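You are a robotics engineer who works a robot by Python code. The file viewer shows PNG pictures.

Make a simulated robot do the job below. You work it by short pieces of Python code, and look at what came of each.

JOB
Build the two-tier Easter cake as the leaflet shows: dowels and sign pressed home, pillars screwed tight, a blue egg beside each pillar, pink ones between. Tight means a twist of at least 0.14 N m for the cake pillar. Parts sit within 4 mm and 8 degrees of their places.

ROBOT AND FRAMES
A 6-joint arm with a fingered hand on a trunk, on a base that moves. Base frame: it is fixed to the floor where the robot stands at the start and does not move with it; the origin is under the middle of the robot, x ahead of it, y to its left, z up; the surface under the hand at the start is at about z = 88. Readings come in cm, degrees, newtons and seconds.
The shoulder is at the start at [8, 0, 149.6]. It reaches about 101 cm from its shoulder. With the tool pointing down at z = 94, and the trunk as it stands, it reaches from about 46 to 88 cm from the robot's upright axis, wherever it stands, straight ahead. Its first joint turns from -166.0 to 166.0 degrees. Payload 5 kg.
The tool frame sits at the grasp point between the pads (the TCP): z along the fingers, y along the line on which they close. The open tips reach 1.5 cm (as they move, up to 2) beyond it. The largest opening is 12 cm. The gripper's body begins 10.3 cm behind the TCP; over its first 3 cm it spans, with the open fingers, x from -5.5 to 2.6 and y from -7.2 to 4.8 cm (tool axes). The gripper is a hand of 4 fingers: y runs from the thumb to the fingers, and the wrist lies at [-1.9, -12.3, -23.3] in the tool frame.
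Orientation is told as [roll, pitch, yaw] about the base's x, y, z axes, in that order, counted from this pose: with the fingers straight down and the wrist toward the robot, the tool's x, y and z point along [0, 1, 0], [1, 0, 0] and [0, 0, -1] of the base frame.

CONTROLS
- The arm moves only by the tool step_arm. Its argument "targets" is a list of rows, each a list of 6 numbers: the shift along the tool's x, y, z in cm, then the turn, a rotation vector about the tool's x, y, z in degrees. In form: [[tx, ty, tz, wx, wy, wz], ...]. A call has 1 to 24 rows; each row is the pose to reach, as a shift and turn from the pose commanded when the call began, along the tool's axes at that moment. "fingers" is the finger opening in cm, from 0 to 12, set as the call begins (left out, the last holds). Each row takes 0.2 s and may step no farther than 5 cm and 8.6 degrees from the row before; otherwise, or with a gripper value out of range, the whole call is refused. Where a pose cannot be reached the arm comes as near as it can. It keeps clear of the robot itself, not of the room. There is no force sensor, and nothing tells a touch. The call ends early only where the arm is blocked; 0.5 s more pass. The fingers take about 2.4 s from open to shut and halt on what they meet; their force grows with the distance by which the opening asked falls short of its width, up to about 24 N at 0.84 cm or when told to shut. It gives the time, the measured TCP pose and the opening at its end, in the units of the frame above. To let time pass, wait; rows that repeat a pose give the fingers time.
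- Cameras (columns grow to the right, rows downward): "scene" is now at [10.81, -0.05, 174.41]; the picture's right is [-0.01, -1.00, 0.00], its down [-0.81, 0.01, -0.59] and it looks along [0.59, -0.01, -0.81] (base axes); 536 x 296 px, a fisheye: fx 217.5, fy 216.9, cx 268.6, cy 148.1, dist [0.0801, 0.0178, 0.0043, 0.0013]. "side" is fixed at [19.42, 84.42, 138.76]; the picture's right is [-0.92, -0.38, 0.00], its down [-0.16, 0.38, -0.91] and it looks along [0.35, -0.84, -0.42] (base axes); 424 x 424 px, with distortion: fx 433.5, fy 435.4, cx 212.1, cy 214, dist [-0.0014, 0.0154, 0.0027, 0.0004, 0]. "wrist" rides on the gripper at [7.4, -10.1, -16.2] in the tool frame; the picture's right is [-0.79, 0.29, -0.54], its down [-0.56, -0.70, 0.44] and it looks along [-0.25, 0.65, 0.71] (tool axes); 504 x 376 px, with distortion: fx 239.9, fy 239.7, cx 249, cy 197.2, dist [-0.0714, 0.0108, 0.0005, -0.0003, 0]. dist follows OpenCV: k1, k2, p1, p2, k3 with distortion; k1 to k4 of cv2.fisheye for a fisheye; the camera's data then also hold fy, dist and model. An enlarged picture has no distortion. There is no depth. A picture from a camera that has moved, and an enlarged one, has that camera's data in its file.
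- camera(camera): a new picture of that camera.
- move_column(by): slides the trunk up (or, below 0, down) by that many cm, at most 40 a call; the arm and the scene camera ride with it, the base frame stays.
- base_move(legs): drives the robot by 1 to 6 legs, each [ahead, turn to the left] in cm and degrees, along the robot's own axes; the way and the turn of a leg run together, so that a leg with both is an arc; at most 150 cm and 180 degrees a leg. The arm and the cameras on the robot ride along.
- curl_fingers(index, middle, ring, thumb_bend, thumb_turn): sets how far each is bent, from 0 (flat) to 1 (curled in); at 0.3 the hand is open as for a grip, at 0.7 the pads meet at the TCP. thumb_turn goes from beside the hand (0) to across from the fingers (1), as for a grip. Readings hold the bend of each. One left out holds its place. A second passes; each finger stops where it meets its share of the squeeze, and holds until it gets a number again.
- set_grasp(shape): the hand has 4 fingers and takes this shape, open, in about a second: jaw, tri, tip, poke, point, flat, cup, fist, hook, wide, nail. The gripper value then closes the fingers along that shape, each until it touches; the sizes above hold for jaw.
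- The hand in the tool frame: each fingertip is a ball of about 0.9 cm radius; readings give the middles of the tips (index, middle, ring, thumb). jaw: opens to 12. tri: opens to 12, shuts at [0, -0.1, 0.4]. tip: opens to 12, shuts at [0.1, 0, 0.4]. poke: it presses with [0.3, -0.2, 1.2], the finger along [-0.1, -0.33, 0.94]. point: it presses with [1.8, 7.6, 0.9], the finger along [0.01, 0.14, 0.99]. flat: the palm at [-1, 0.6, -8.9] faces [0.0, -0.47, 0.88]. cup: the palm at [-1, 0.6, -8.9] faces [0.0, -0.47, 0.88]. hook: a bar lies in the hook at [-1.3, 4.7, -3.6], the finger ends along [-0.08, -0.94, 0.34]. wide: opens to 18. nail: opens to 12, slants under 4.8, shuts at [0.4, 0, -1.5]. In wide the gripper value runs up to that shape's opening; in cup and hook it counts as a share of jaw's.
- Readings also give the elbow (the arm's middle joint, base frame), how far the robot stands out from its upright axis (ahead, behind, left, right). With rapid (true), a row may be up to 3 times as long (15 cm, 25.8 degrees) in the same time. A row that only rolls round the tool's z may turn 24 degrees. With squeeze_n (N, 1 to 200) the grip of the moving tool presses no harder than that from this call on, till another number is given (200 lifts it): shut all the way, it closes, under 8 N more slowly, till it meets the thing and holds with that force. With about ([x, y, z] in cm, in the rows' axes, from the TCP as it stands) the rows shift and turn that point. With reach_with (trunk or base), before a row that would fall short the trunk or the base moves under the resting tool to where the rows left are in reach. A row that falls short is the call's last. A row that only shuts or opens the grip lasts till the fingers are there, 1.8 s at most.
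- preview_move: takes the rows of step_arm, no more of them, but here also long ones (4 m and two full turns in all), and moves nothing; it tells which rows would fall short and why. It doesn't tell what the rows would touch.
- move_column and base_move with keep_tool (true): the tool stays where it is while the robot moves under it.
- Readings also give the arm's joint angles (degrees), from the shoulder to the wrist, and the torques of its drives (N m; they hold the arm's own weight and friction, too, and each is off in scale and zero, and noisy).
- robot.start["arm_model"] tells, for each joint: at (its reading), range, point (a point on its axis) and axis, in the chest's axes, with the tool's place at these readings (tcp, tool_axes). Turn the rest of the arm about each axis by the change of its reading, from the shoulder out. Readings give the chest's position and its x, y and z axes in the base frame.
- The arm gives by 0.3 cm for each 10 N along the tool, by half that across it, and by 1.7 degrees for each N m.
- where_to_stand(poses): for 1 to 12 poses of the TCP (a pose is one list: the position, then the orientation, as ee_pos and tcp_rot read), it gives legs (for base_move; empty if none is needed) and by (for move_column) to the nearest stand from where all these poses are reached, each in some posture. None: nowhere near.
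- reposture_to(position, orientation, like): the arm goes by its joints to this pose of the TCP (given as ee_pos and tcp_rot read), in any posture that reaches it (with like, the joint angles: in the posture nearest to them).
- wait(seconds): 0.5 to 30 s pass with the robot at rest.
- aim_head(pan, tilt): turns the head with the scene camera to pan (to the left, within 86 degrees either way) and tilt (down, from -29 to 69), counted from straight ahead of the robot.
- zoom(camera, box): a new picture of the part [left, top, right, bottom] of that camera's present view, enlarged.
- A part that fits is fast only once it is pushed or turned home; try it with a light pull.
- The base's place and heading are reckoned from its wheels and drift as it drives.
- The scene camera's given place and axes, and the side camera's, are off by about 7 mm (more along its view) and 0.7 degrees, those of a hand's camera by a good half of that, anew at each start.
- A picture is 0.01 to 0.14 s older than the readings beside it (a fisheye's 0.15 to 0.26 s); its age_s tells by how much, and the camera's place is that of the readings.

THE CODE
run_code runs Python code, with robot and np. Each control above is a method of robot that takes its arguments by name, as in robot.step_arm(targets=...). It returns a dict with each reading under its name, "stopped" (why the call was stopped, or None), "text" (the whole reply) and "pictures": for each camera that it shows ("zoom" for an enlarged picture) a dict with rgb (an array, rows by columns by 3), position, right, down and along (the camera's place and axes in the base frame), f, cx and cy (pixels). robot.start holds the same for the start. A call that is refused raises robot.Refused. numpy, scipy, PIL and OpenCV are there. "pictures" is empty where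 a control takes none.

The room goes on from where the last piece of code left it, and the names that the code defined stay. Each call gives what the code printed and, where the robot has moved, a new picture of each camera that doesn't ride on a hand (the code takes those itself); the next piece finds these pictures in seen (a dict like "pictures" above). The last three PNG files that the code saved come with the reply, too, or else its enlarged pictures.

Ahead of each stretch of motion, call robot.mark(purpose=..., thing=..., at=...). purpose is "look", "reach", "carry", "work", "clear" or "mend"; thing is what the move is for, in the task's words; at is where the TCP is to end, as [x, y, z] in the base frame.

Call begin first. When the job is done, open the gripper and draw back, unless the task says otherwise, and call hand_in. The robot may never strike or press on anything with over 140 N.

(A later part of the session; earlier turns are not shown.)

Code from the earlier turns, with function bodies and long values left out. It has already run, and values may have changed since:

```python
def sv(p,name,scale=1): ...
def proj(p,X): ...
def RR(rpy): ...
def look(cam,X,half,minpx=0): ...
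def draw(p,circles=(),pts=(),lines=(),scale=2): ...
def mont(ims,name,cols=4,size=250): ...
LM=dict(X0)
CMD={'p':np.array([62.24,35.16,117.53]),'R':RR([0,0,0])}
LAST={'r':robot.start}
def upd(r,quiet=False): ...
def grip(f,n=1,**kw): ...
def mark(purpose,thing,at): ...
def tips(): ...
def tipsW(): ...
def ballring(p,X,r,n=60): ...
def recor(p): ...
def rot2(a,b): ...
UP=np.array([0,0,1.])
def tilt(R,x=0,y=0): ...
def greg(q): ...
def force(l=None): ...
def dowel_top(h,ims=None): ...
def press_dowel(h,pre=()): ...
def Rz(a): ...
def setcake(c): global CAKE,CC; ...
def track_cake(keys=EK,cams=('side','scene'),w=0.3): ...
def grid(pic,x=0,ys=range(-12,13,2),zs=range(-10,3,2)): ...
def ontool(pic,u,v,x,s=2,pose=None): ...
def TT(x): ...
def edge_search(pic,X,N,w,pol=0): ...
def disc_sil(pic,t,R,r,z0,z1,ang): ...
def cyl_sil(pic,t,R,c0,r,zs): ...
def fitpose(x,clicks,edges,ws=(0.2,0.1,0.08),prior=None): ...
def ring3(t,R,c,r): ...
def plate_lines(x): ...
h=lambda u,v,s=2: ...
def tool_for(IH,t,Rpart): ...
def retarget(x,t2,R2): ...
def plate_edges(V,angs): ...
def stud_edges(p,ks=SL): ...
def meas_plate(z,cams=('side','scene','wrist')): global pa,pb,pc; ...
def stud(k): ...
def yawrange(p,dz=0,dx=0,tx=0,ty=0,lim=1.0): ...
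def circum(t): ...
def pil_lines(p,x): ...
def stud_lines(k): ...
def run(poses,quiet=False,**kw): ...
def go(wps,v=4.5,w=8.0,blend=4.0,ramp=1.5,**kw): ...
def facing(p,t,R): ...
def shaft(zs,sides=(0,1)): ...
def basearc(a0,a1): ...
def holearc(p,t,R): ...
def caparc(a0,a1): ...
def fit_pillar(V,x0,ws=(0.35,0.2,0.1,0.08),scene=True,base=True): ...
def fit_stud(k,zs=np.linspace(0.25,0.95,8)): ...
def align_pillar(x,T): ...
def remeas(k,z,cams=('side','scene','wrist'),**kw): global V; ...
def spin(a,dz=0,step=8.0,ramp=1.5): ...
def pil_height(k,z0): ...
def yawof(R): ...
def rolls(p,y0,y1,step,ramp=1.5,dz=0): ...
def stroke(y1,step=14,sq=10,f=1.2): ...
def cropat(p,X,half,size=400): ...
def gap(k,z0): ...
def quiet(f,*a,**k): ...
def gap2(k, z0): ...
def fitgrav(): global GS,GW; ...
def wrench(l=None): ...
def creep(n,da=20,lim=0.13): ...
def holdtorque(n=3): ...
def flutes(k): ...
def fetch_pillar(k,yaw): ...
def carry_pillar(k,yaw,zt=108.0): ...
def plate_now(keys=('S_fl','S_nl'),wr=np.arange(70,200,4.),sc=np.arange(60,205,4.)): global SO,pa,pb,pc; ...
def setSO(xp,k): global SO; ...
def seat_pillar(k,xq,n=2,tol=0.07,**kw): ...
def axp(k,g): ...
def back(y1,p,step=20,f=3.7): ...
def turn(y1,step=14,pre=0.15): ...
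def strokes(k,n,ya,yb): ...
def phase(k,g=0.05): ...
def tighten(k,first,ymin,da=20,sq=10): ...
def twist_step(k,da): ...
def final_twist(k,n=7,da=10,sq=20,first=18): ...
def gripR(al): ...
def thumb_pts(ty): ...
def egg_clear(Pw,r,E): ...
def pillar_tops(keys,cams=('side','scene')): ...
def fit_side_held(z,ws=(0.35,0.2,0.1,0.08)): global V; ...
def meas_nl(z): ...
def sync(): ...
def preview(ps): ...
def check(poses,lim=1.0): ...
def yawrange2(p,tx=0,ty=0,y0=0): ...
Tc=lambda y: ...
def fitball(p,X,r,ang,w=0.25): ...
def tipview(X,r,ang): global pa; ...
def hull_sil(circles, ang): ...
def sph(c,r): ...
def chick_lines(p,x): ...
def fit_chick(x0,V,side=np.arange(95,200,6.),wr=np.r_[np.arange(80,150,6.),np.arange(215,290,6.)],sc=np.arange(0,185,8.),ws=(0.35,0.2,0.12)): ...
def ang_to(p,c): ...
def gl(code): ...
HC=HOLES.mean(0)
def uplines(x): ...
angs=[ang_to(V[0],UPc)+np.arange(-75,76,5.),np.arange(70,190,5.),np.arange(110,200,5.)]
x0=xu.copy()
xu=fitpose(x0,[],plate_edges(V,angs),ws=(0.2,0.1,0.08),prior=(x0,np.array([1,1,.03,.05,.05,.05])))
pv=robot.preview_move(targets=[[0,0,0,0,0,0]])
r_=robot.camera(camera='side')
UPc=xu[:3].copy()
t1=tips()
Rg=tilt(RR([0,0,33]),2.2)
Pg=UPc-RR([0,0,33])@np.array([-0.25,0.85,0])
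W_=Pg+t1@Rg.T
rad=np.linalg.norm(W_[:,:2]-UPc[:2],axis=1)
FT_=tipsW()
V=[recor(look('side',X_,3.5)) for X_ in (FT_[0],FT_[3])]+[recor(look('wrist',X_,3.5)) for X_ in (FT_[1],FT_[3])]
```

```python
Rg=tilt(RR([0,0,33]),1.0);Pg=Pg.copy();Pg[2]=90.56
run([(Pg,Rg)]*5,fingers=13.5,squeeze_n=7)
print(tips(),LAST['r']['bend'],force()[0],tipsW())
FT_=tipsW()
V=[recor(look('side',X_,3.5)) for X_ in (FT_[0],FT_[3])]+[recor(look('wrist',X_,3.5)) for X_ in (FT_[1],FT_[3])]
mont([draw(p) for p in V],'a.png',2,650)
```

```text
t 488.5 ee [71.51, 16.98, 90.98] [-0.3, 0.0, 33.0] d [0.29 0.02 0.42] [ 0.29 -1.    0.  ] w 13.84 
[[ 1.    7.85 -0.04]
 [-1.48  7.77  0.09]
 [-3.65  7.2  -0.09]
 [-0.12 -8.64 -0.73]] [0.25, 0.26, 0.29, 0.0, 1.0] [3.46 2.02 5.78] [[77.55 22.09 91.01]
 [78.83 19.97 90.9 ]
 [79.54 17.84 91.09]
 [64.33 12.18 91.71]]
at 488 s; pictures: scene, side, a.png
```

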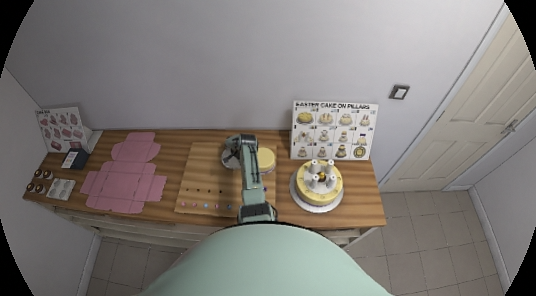

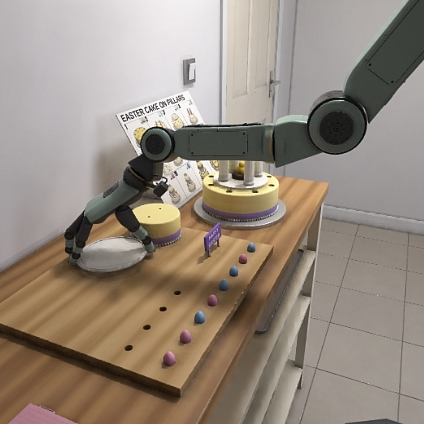

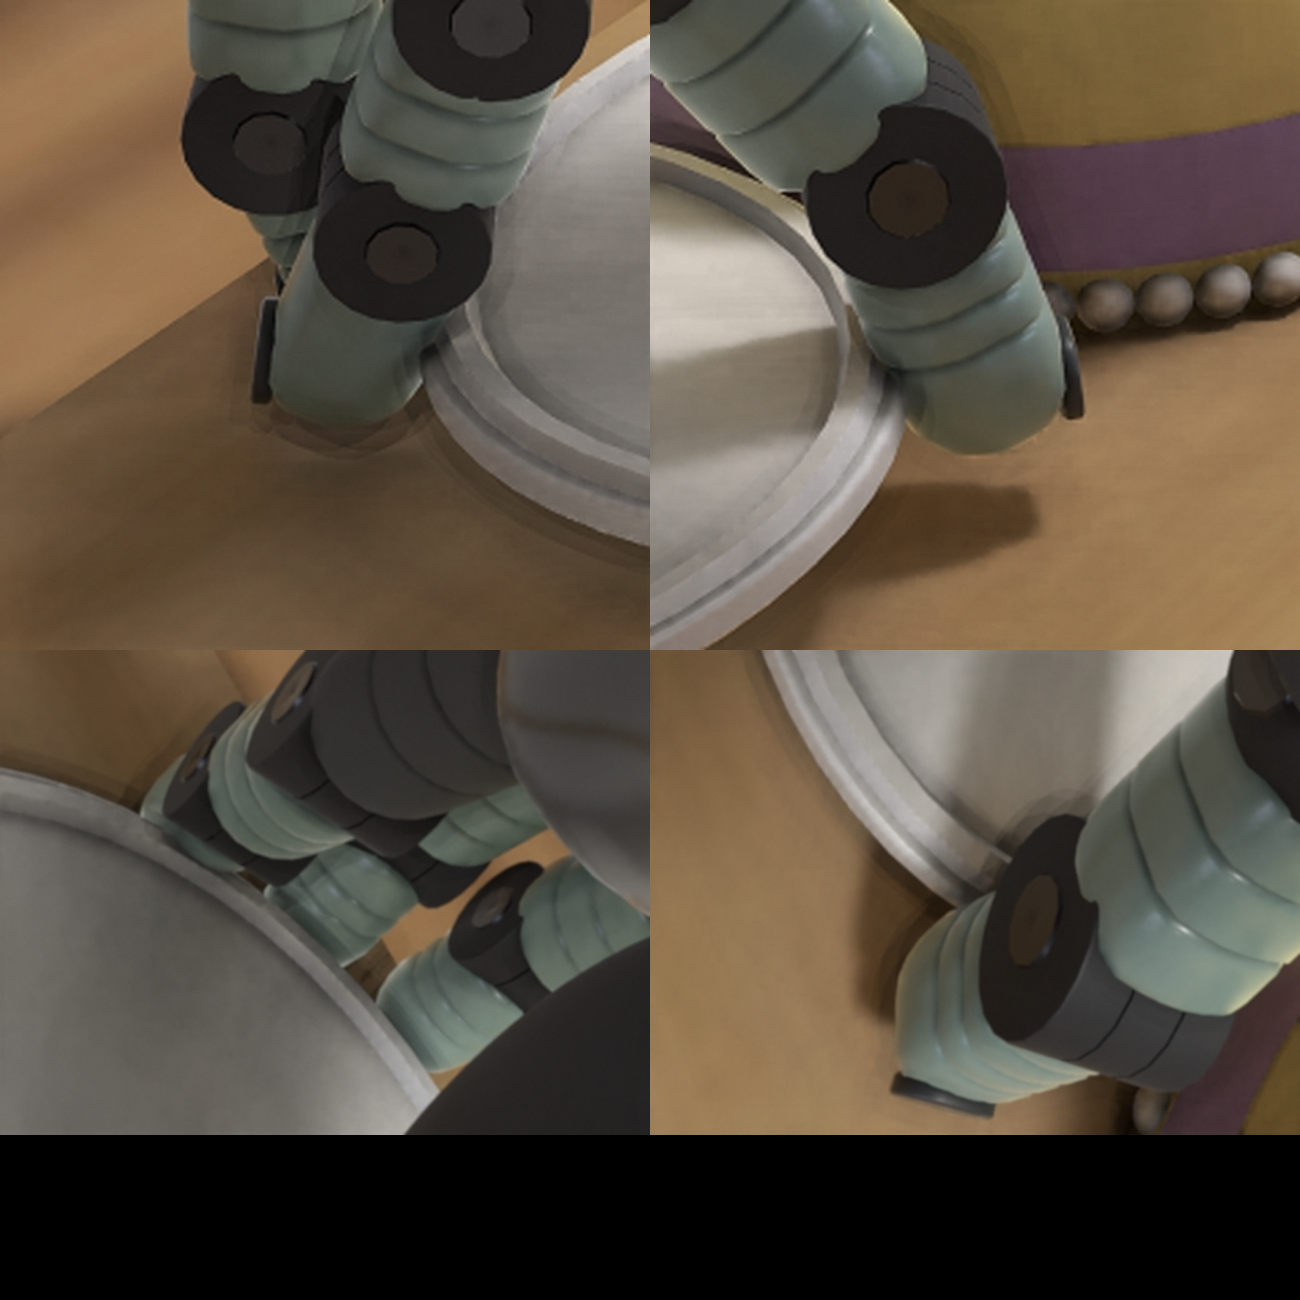

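```python
grip(16.9)
V=[recor(look('side',UPc,10.5)),recor(look('wrist',UPc,11)),recor(look('scene',UPc,9.5))]
angs=[ang_to(V[0],UPc)+np.arange(-70,71,5.),np.arange(75,180,5.),np.arange(110,200,5.)]
x0=xu.copy();x0[:2]=(Pg+Rg@np.array([-0.25,-0.1,0]))[:2]
xu=fitpose(x0,[],plate_edges(V,angs),ws=(0.35,0.15,0.08),prior=(x0,np.array([1,1,.03,.05,.05,.05])))
mont([draw(p,lines=uplines(xu),pts=list(tipsW())) for p in V],'a.png',3,660)
print((xu[:3]-CMD['p'])@CMD['R'],tips(),force()[0])
```

```text
t 490.2 ee [71.27, 16.96, 90.51] [-0.1, 1.3, 33.0] d [ 0.05  0.   -0.05] [-0.25  0.2   0.  ] w 17.24 
pose [71.   16.31 90.97 -0.05  0.04 -0.  ] click [] edges [(29, np.float64(0.006), np.float64(0.01)), (18, np.float64(0.011), np.float64(0.037)), (18, np.float64(-0.006), np.float64(0.011))]
[-0.42 -0.55 -0.4 ] [[ 0.76  9.28 -1.48]
 [-1.52  9.47 -1.28]
 [-3.55  9.36 -1.65]
 [ 0.01 -9.86 -1.73]] [ 0.12  0.44 -0.7 ]
at 490 s; pictures: scene, side, a.png
```

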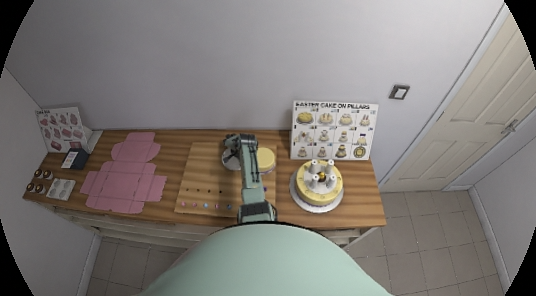

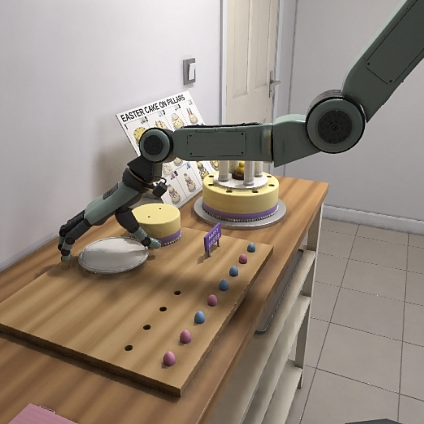

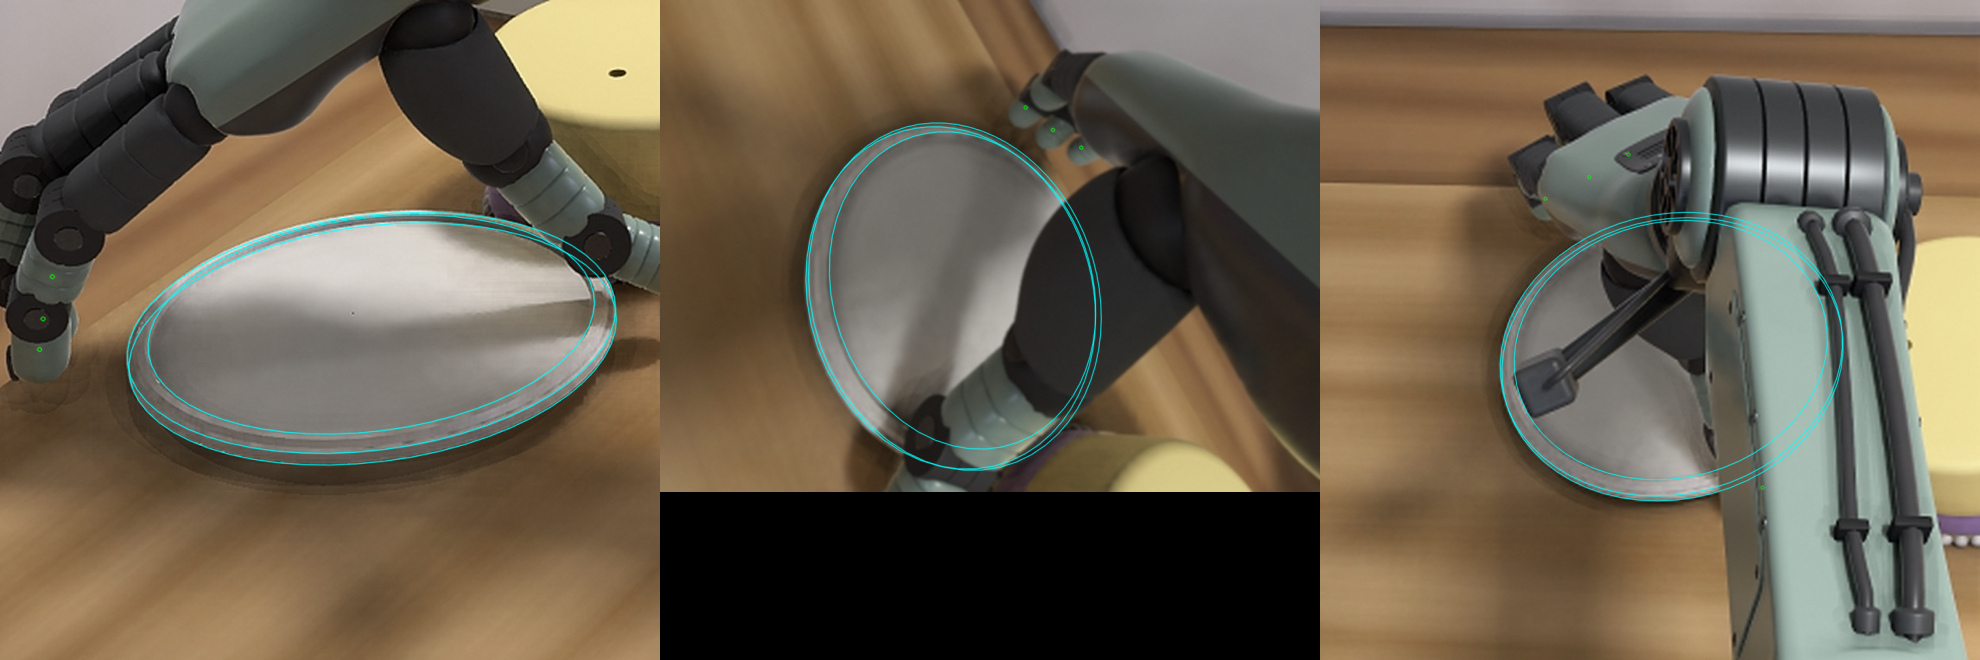

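```python
UPc=xu[:3].copy()
Rg=tilt(RR([0,0,33]),-1.0)
Pg=UPc-RR([0,0,33])@np.array([-0.35,-0.25,0]);Pg[2]=90.27
mark('mend','upper plate',Pg)
go([(Pg,Rg,0.6)],w=2)
print(force()[0])
grip(13.5,squeeze_n=6)
print(tips(),LAST['r']['bend'],force()[0],tipsW())
def tipshots(name):
    FT_=tipsW()
    V=[recor(look('side',X_,3.5)) for X_ in (FT_[0],FT_[3])]+[recor(look('wrist',X_,3.5)) for X_ in (FT_[1],FT_[3])]
    mont([draw(p) for p in V],name,2,650)
tipshots('a.png')
```

```text
t 491.0 ee [70.97, 16.6, 90.24] [-0.1, -1.0, 33.0] d [-0.04 -0.14 -0.03] [-0.08 -0.05 -0.  ] w 16.97 
[-0.21 -0.15 -0.71]
t 492.3 ee [71.17, 16.76, 90.24] [-0.2, -1.1, 33.0] d [ 0.16  0.02 -0.03] [-0.11 -0.19 -0.  ] w 14.63 
[[ 0.73  7.99 -0.25]
 [-1.5   8.06 -0.35]
 [-3.62  7.8  -0.46]
 [-0.02 -8.58 -0.71]] [0.26, 0.25, 0.26, 0.0, 1.0] [1.02 0.61 2.41] [[77.47 21.72 90.64]
 [78.74 19.89 90.75]
 [79.67 17.97 90.86]
 [63.97 12.07 90.79]]
at 492 s; pictures: scene, side, a.png
```

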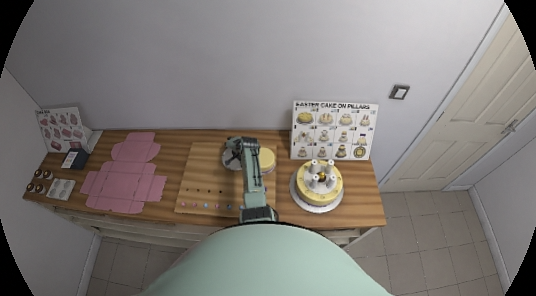

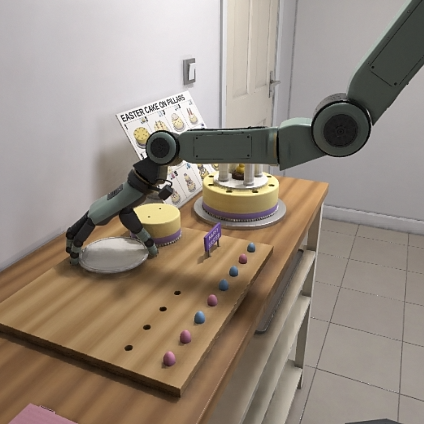

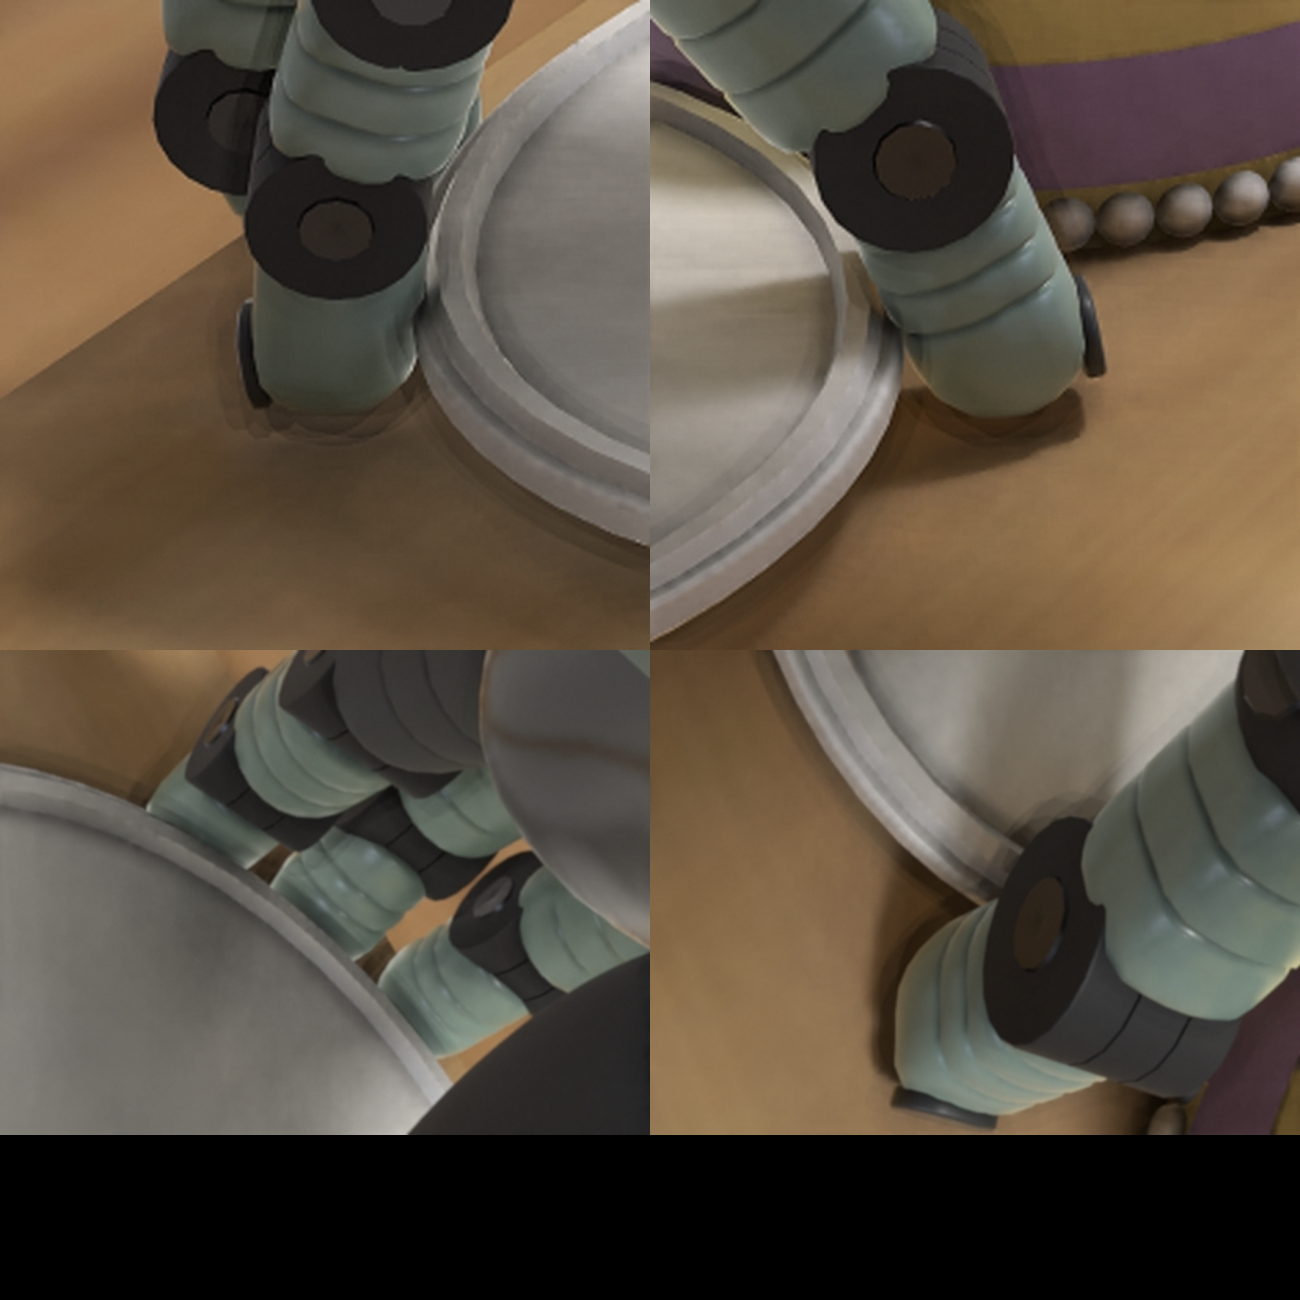

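```python
def upfit(x0,cams=('side','wrist','scene'),ws=(0.25,0.12,0.08),ang=None):
    V=[recor(look(c_,x0[:3],{'side':9.5,'wrist':11,'scene':9.5}[c_])) for c_ in cams]
    an={'side':ang_to(V[0],x0[:3])+np.r_[np.arange(-75,76,4.)],'wrist':np.arange(70,185,4.),'scene':np.arange(110,200,5.)}
    if ang: an.update(ang)
    x=fitpose(x0,[],plate_edges(V,[an[c_] for c_ in cams]),ws=ws,prior=(x0,np.array([1,1,1,2,2,.05])))
    return x,V
def inhand(x):
    t,R=TT(x);return (t-CMD['p'])@CMD['R'],np.degrees(CMD['R'].T@R[:,2])[:2]
mark('carry','upper plate',[HC[0],HC[1],104.6])
go([(Pg+[0.15,0.5,1.6],Rg,0.7)])
print(tips(),force()[0])
xa,V=upfit(np.r_[UPc+[0.15,0.5,1.45],0,0,0]);print(inhand(xa))
tipshots('a.png')
upd(robot.wait(seconds=2));print(tips())
xb,V=upfit(xa);print(inhand(xb))
tipshots('b.png')
mont([draw(p,lines=uplines(xb)) for p in V],'c.png',3,660)
```

```text
t 493.5 ee [71.14, 17.14, 91.76] [-0.2, -1.0, 33.0] d [-0.02 -0.1  -0.11] [-0.17 -0.11 -0.  ] w 14.19 
[[ 0.82  8.05 -0.23]
 [-1.4   8.01 -0.17]
 [-3.57  7.28 -0.09]
 [ 0.09 -8.3  -0.56]] [ 0.4   0.39 -1.43]
pose [71.19 16.87 92.29 -0.95  1.53 -0.  ] click [] edges [(38, np.float64(0.004), np.float64(0.015)), (29, np.float64(0.004), np.float64(0.009)), (11, np.float64(-0.023), np.float64(0.024))]
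(array([-0.32, -0.17, -0.43]), array([-0.04,  2.8 ]))
t 495.5 ee [71.13, 17.12, 91.75] [-0.2, -1.0, 33.0] d [-0.03 -0.12 -0.12] [-0.17 -0.11 -0.  ] w 14.14 
[[ 0.82  8.05 -0.23]
 [-1.32  7.89 -0.05]
 [-3.48  7.26 -0.13]
 [ 0.09 -8.31 -0.47]]
pose [71.14 16.84 92.26 -0.57  1.34 -0.  ] click [] edges [(38, np.float64(0.005), np.float64(0.013)), (29, np.float64(0.006), np.float64(0.012)), (18, np.float64(-0.025), np.float64(0.025))]
(array([-0.32, -0.23, -0.39]), array([-0.26,  2.43]))
at 495 s; pictures: scene, side, a.png, b.png, c.png
```

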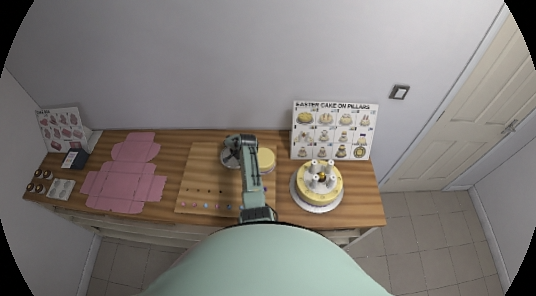

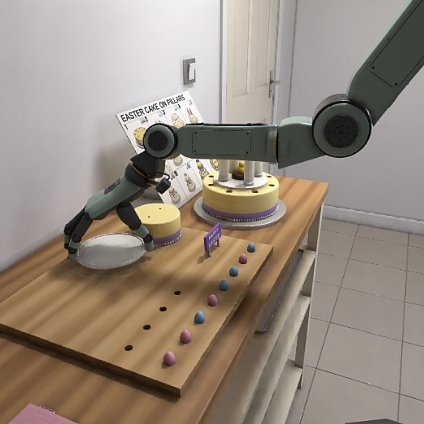

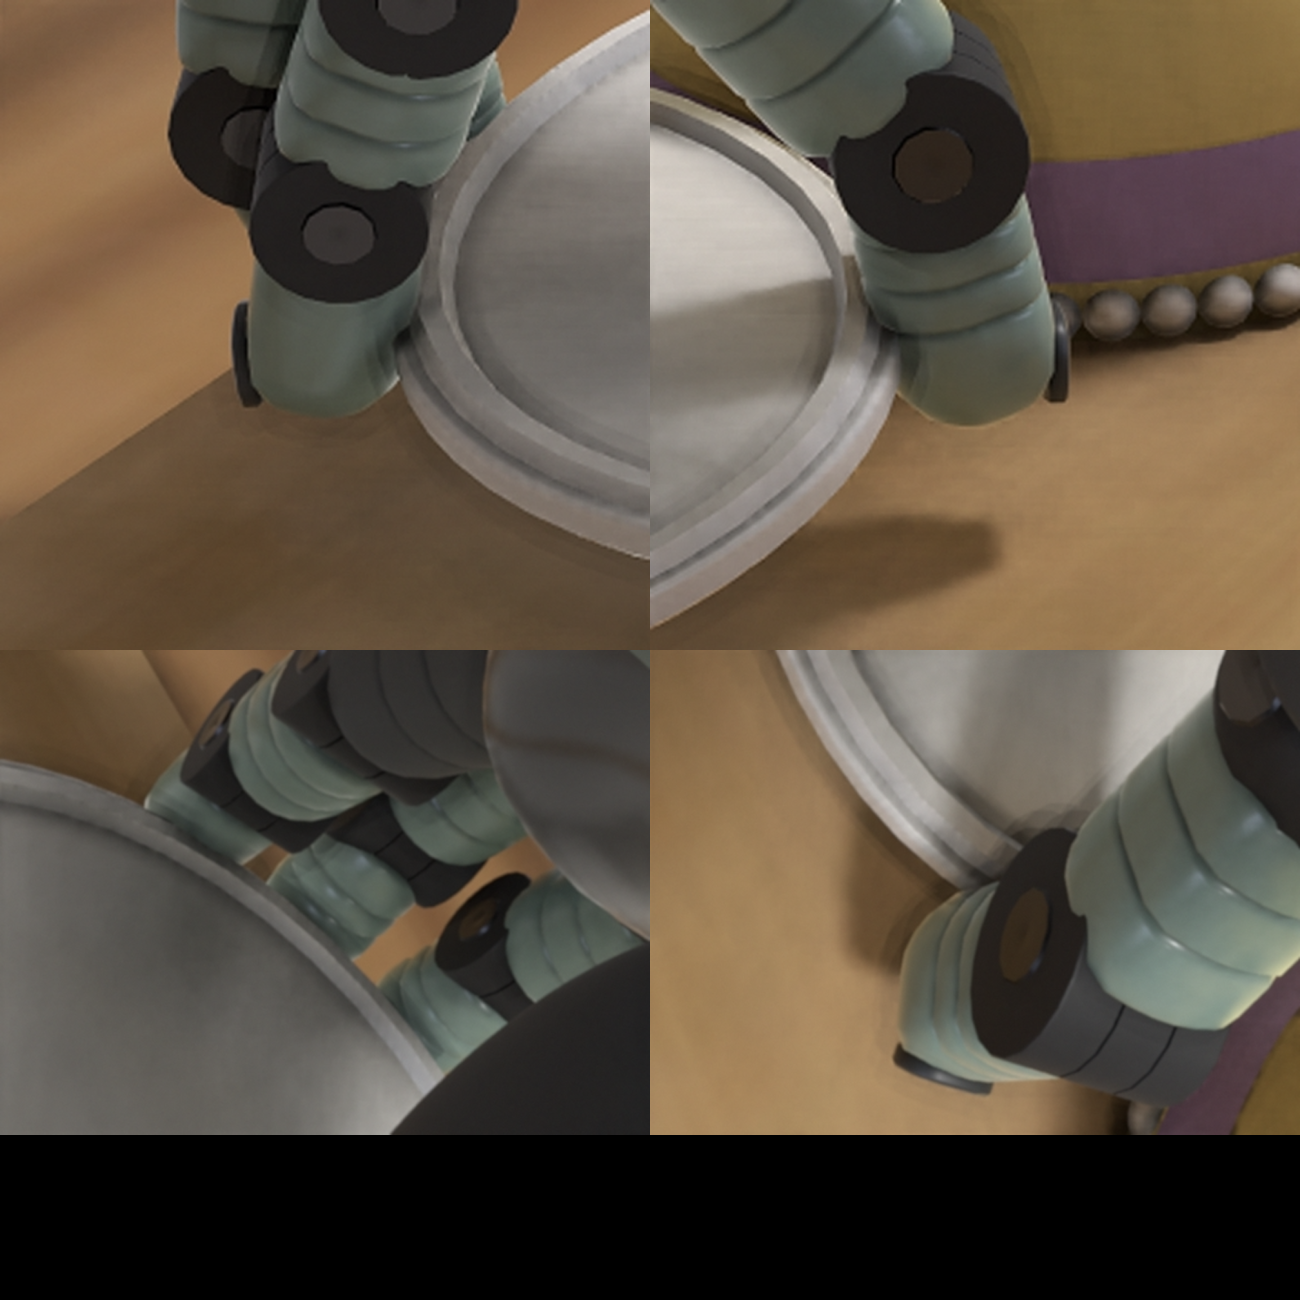

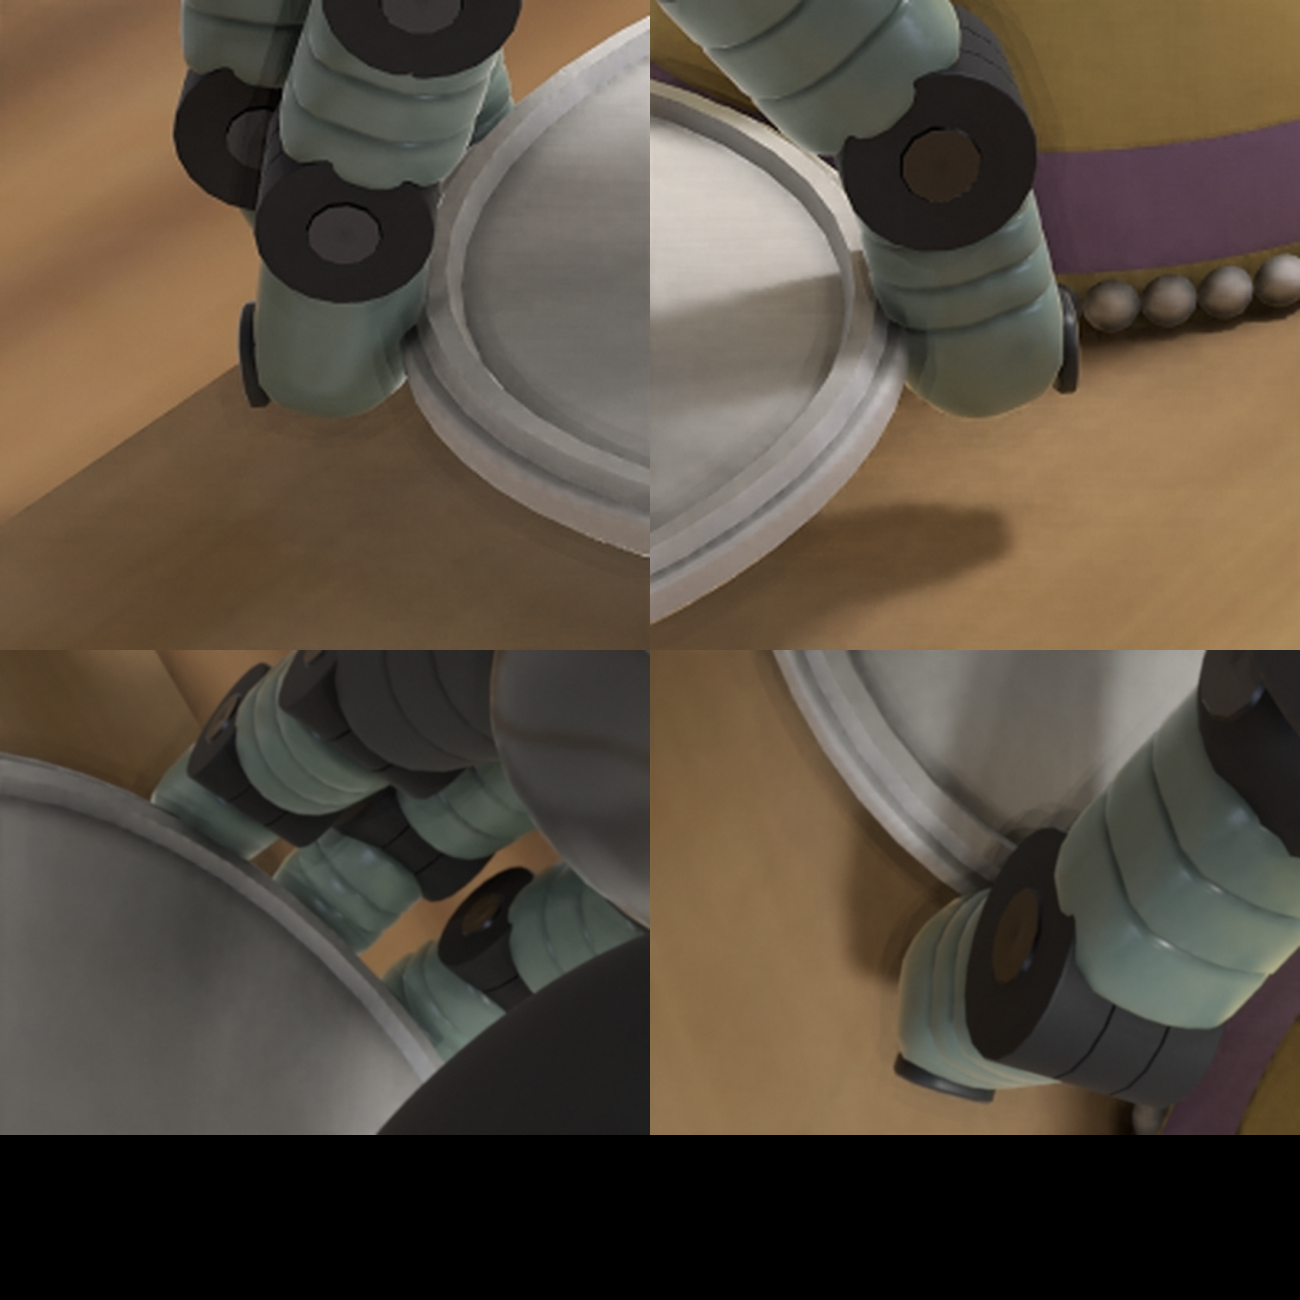

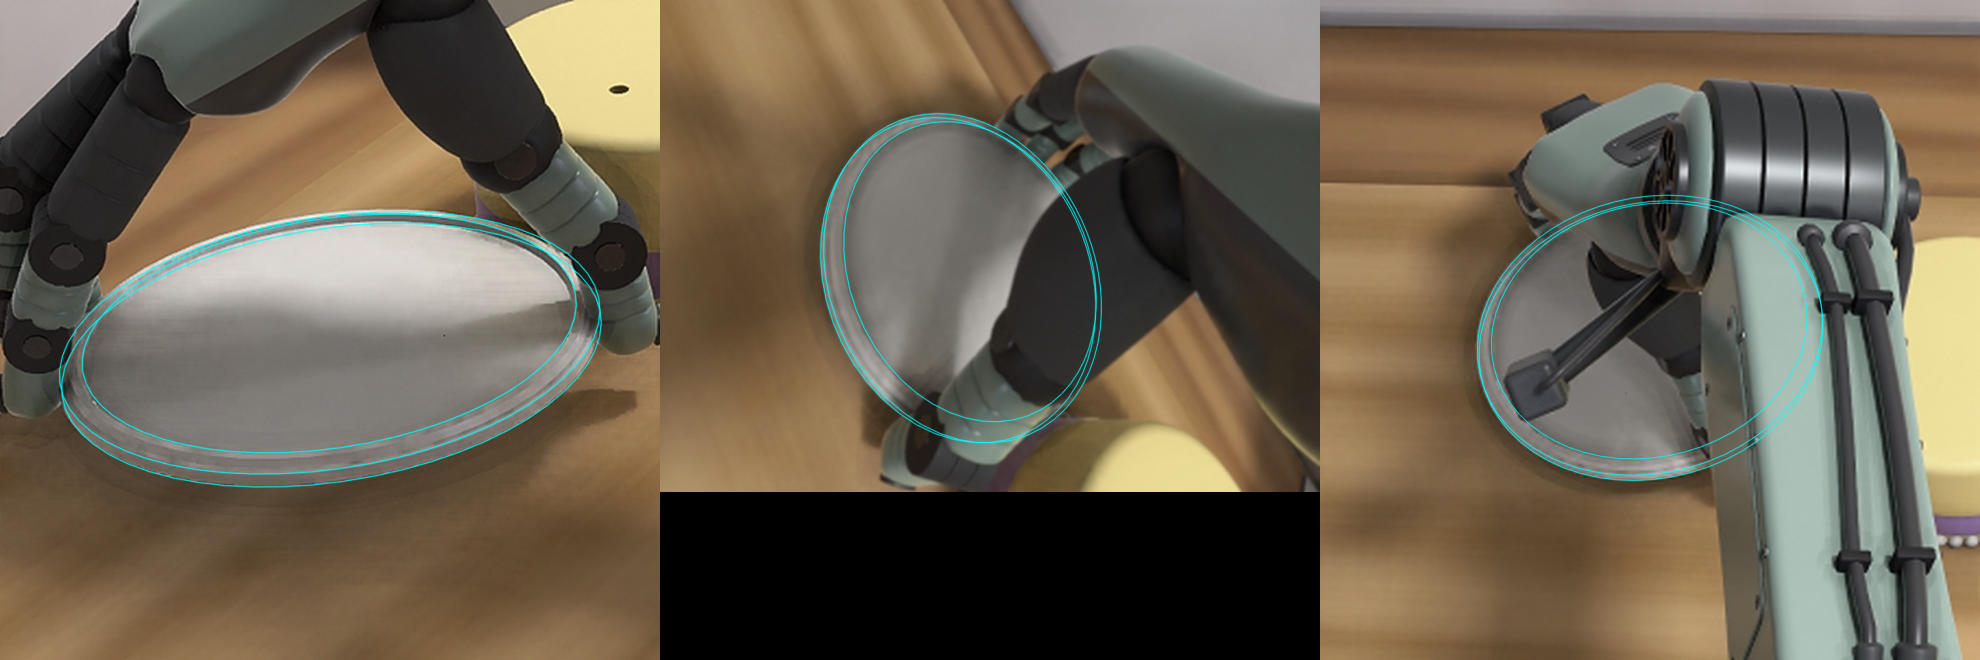

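```python
t,R=TT(xb)
Q=rot2(R[:,2],UP);Rl=Q@CMD['R'];IHt=(t-CMD['p'])@CMD['R']
Ph=np.r_[HC[:2],108.6]-Rl@IHt
p0_=CMD['p'].copy()
go([(p0_+[-1,0.6,9],Rl,2.5),(np.array([65,5,107.5]),Rl,3.5),(np.array([59,-11,108.6]),Rl,3.5),(Ph,Rl,2.5)],blend=6,ramp=2.5)
print(tips(),force()[0])
X_=np.r_[HC[:2],108.6]
V=[recor(look('side',X_-[0,0,1.5],9.5)),recor(look('wrist',X_,11)),recor(look('scene',X_,10))]
mont([draw(p,lines=uplines(np.r_[X_,0,0,0])) for p in V],'a.png',3,660)
sv(look('side',X_+[-2,5,-1.4],3,35),'b.png',2.5)
tipshots('c.png')
```

```text
t 499.8 ee [55.43, -22.4, 108.24] [-0.4, -2.3, 32.9] d [-0.11 -0.21  0.02] [-0.19  0.04 -0.11] w 14.28 
[[ 0.83  7.86 -0.18]
 [-1.48  7.88 -0.16]
 [-3.62  7.35  0.  ]
 [ 0.08 -8.29 -0.63]] [ 0.35 -0.07 -1.99]
at 500 s; pictures: scene, side, a.png, b.png, c.png
```

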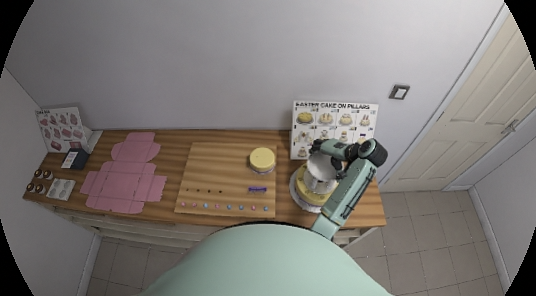

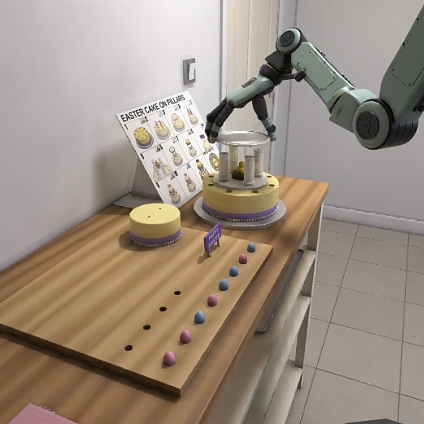

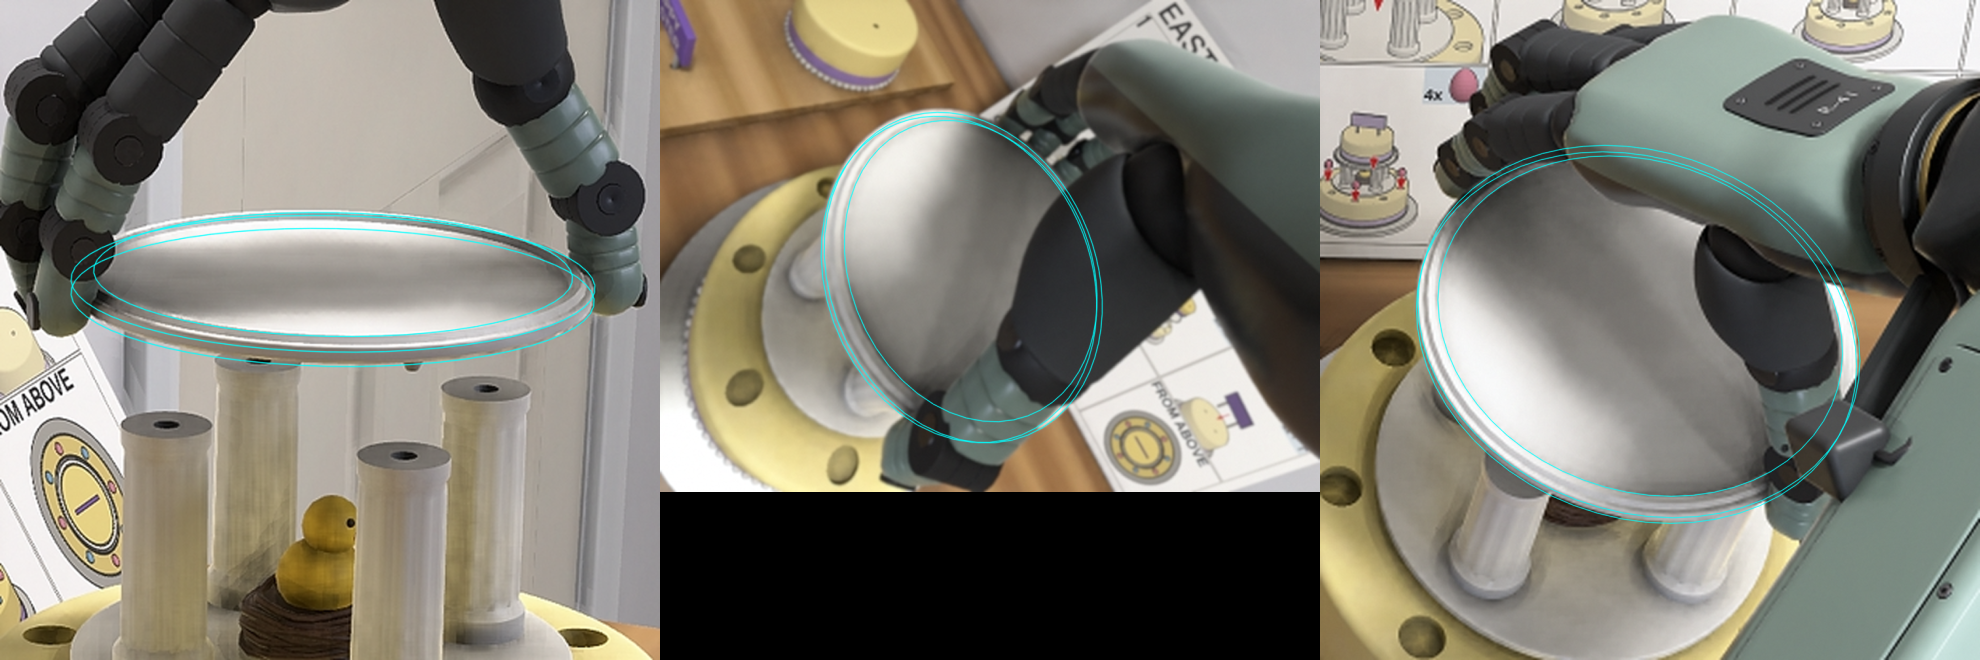

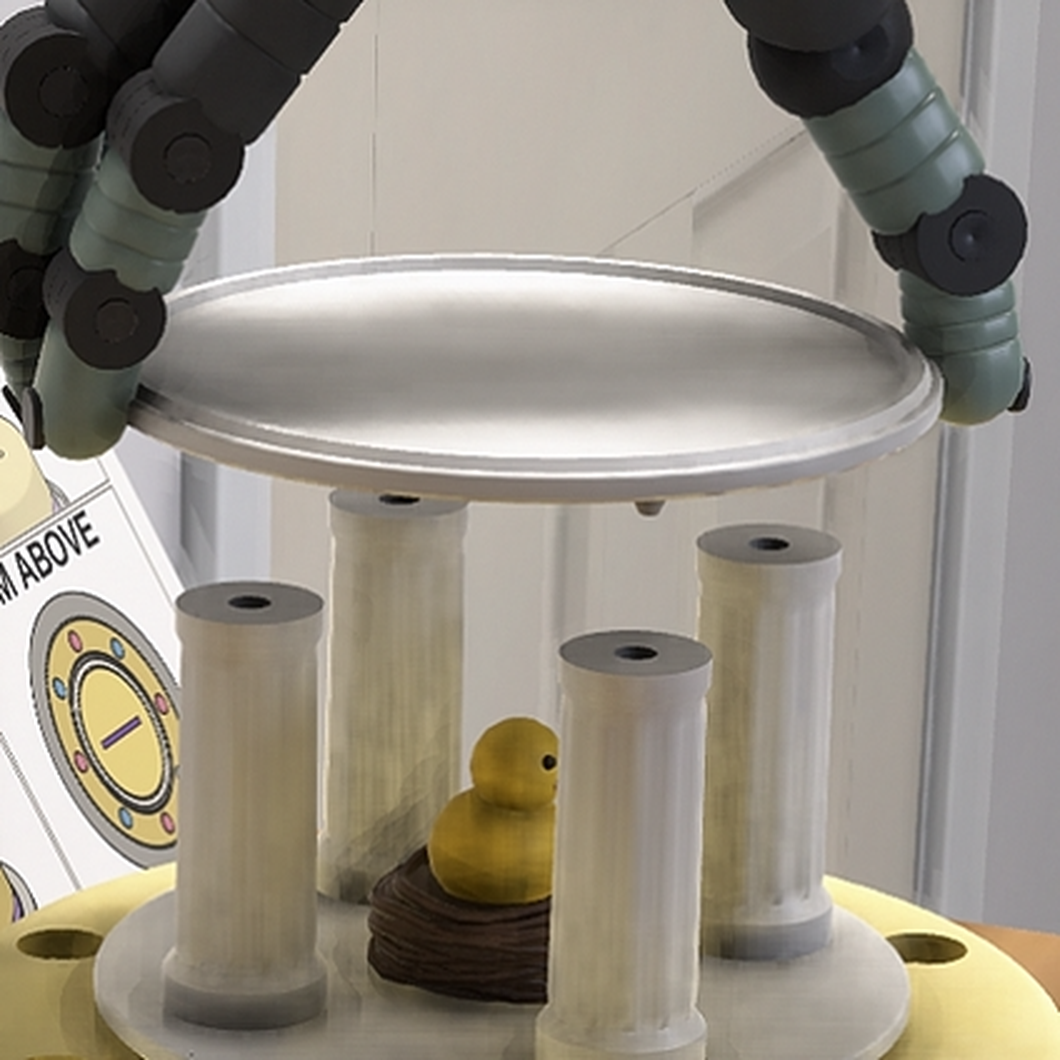

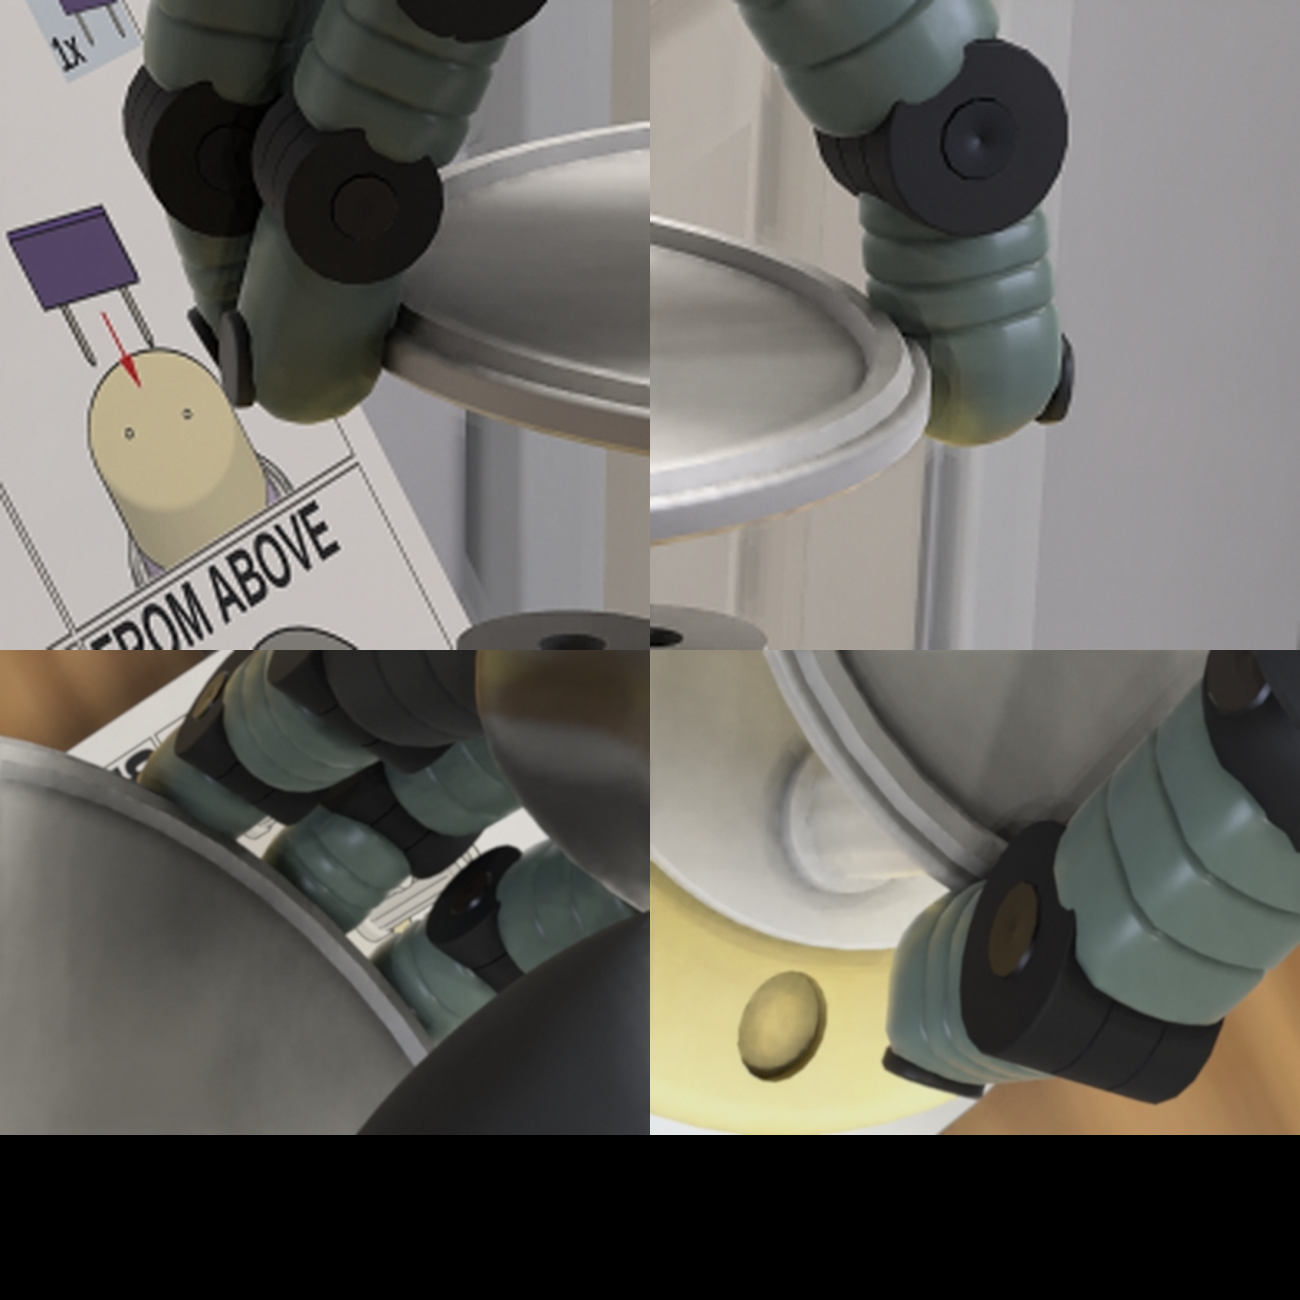

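```python
track_cake(cams=('side','scene','wrist'))
X_=np.r_[HC[:2],108.7]
ANG={'side':ang_to(V[0],X_)+np.arange(-45,100,4.),'wrist':np.arange(62,185,4.),'scene':np.arange(85,215,4.)}
xa,V=upfit(np.r_[X_,0,0,0],ang=ANG);print(inhand(xa))
mont([draw(p,lines=uplines(xa)) for p in V],'a.png',3,660)
t,R=TT(xa)
pg_=t+R@np.array([-3.75,3.45,-1.3])
pz_=recor(look('side',pg_-[0,0,1],1,20));print(pz_['rgb'].shape,pz_['f'])
pgv=draw(pz_,circles=[(LM['Pnl'],0.38),(LM['Pnr'],0.38)],lines=uplines(xa)[1:2],scale=3);sv(pgv,'b.png');sv(draw(pz_,scale=3),'c.png')
print(proj(pz_,pg_)*3)
```

```text
cake [ 55.5  -22.58   0.66] change [-0.01 -0.   -0.05] n {'side': 5, 'scene': 4, 'wrist': 3} maxres 0.019
pose [ 55.58 -22.56 108.67   0.27  -0.49   0.  ] click [] edges [(37, np.float64(-0.015), np.float64(0.022)), (28, np.float64(-0.008), np.float64(0.017)), (26, np.float64(0.012), np.float64(0.014))]
(array([-0.33, -0.15, -0.46]), array([-0.22,  1.88]))
(424, 424, 3) 4471.8
[641.94 527.56]
at 500 s; pictures: a.png, b.png, c.png
```

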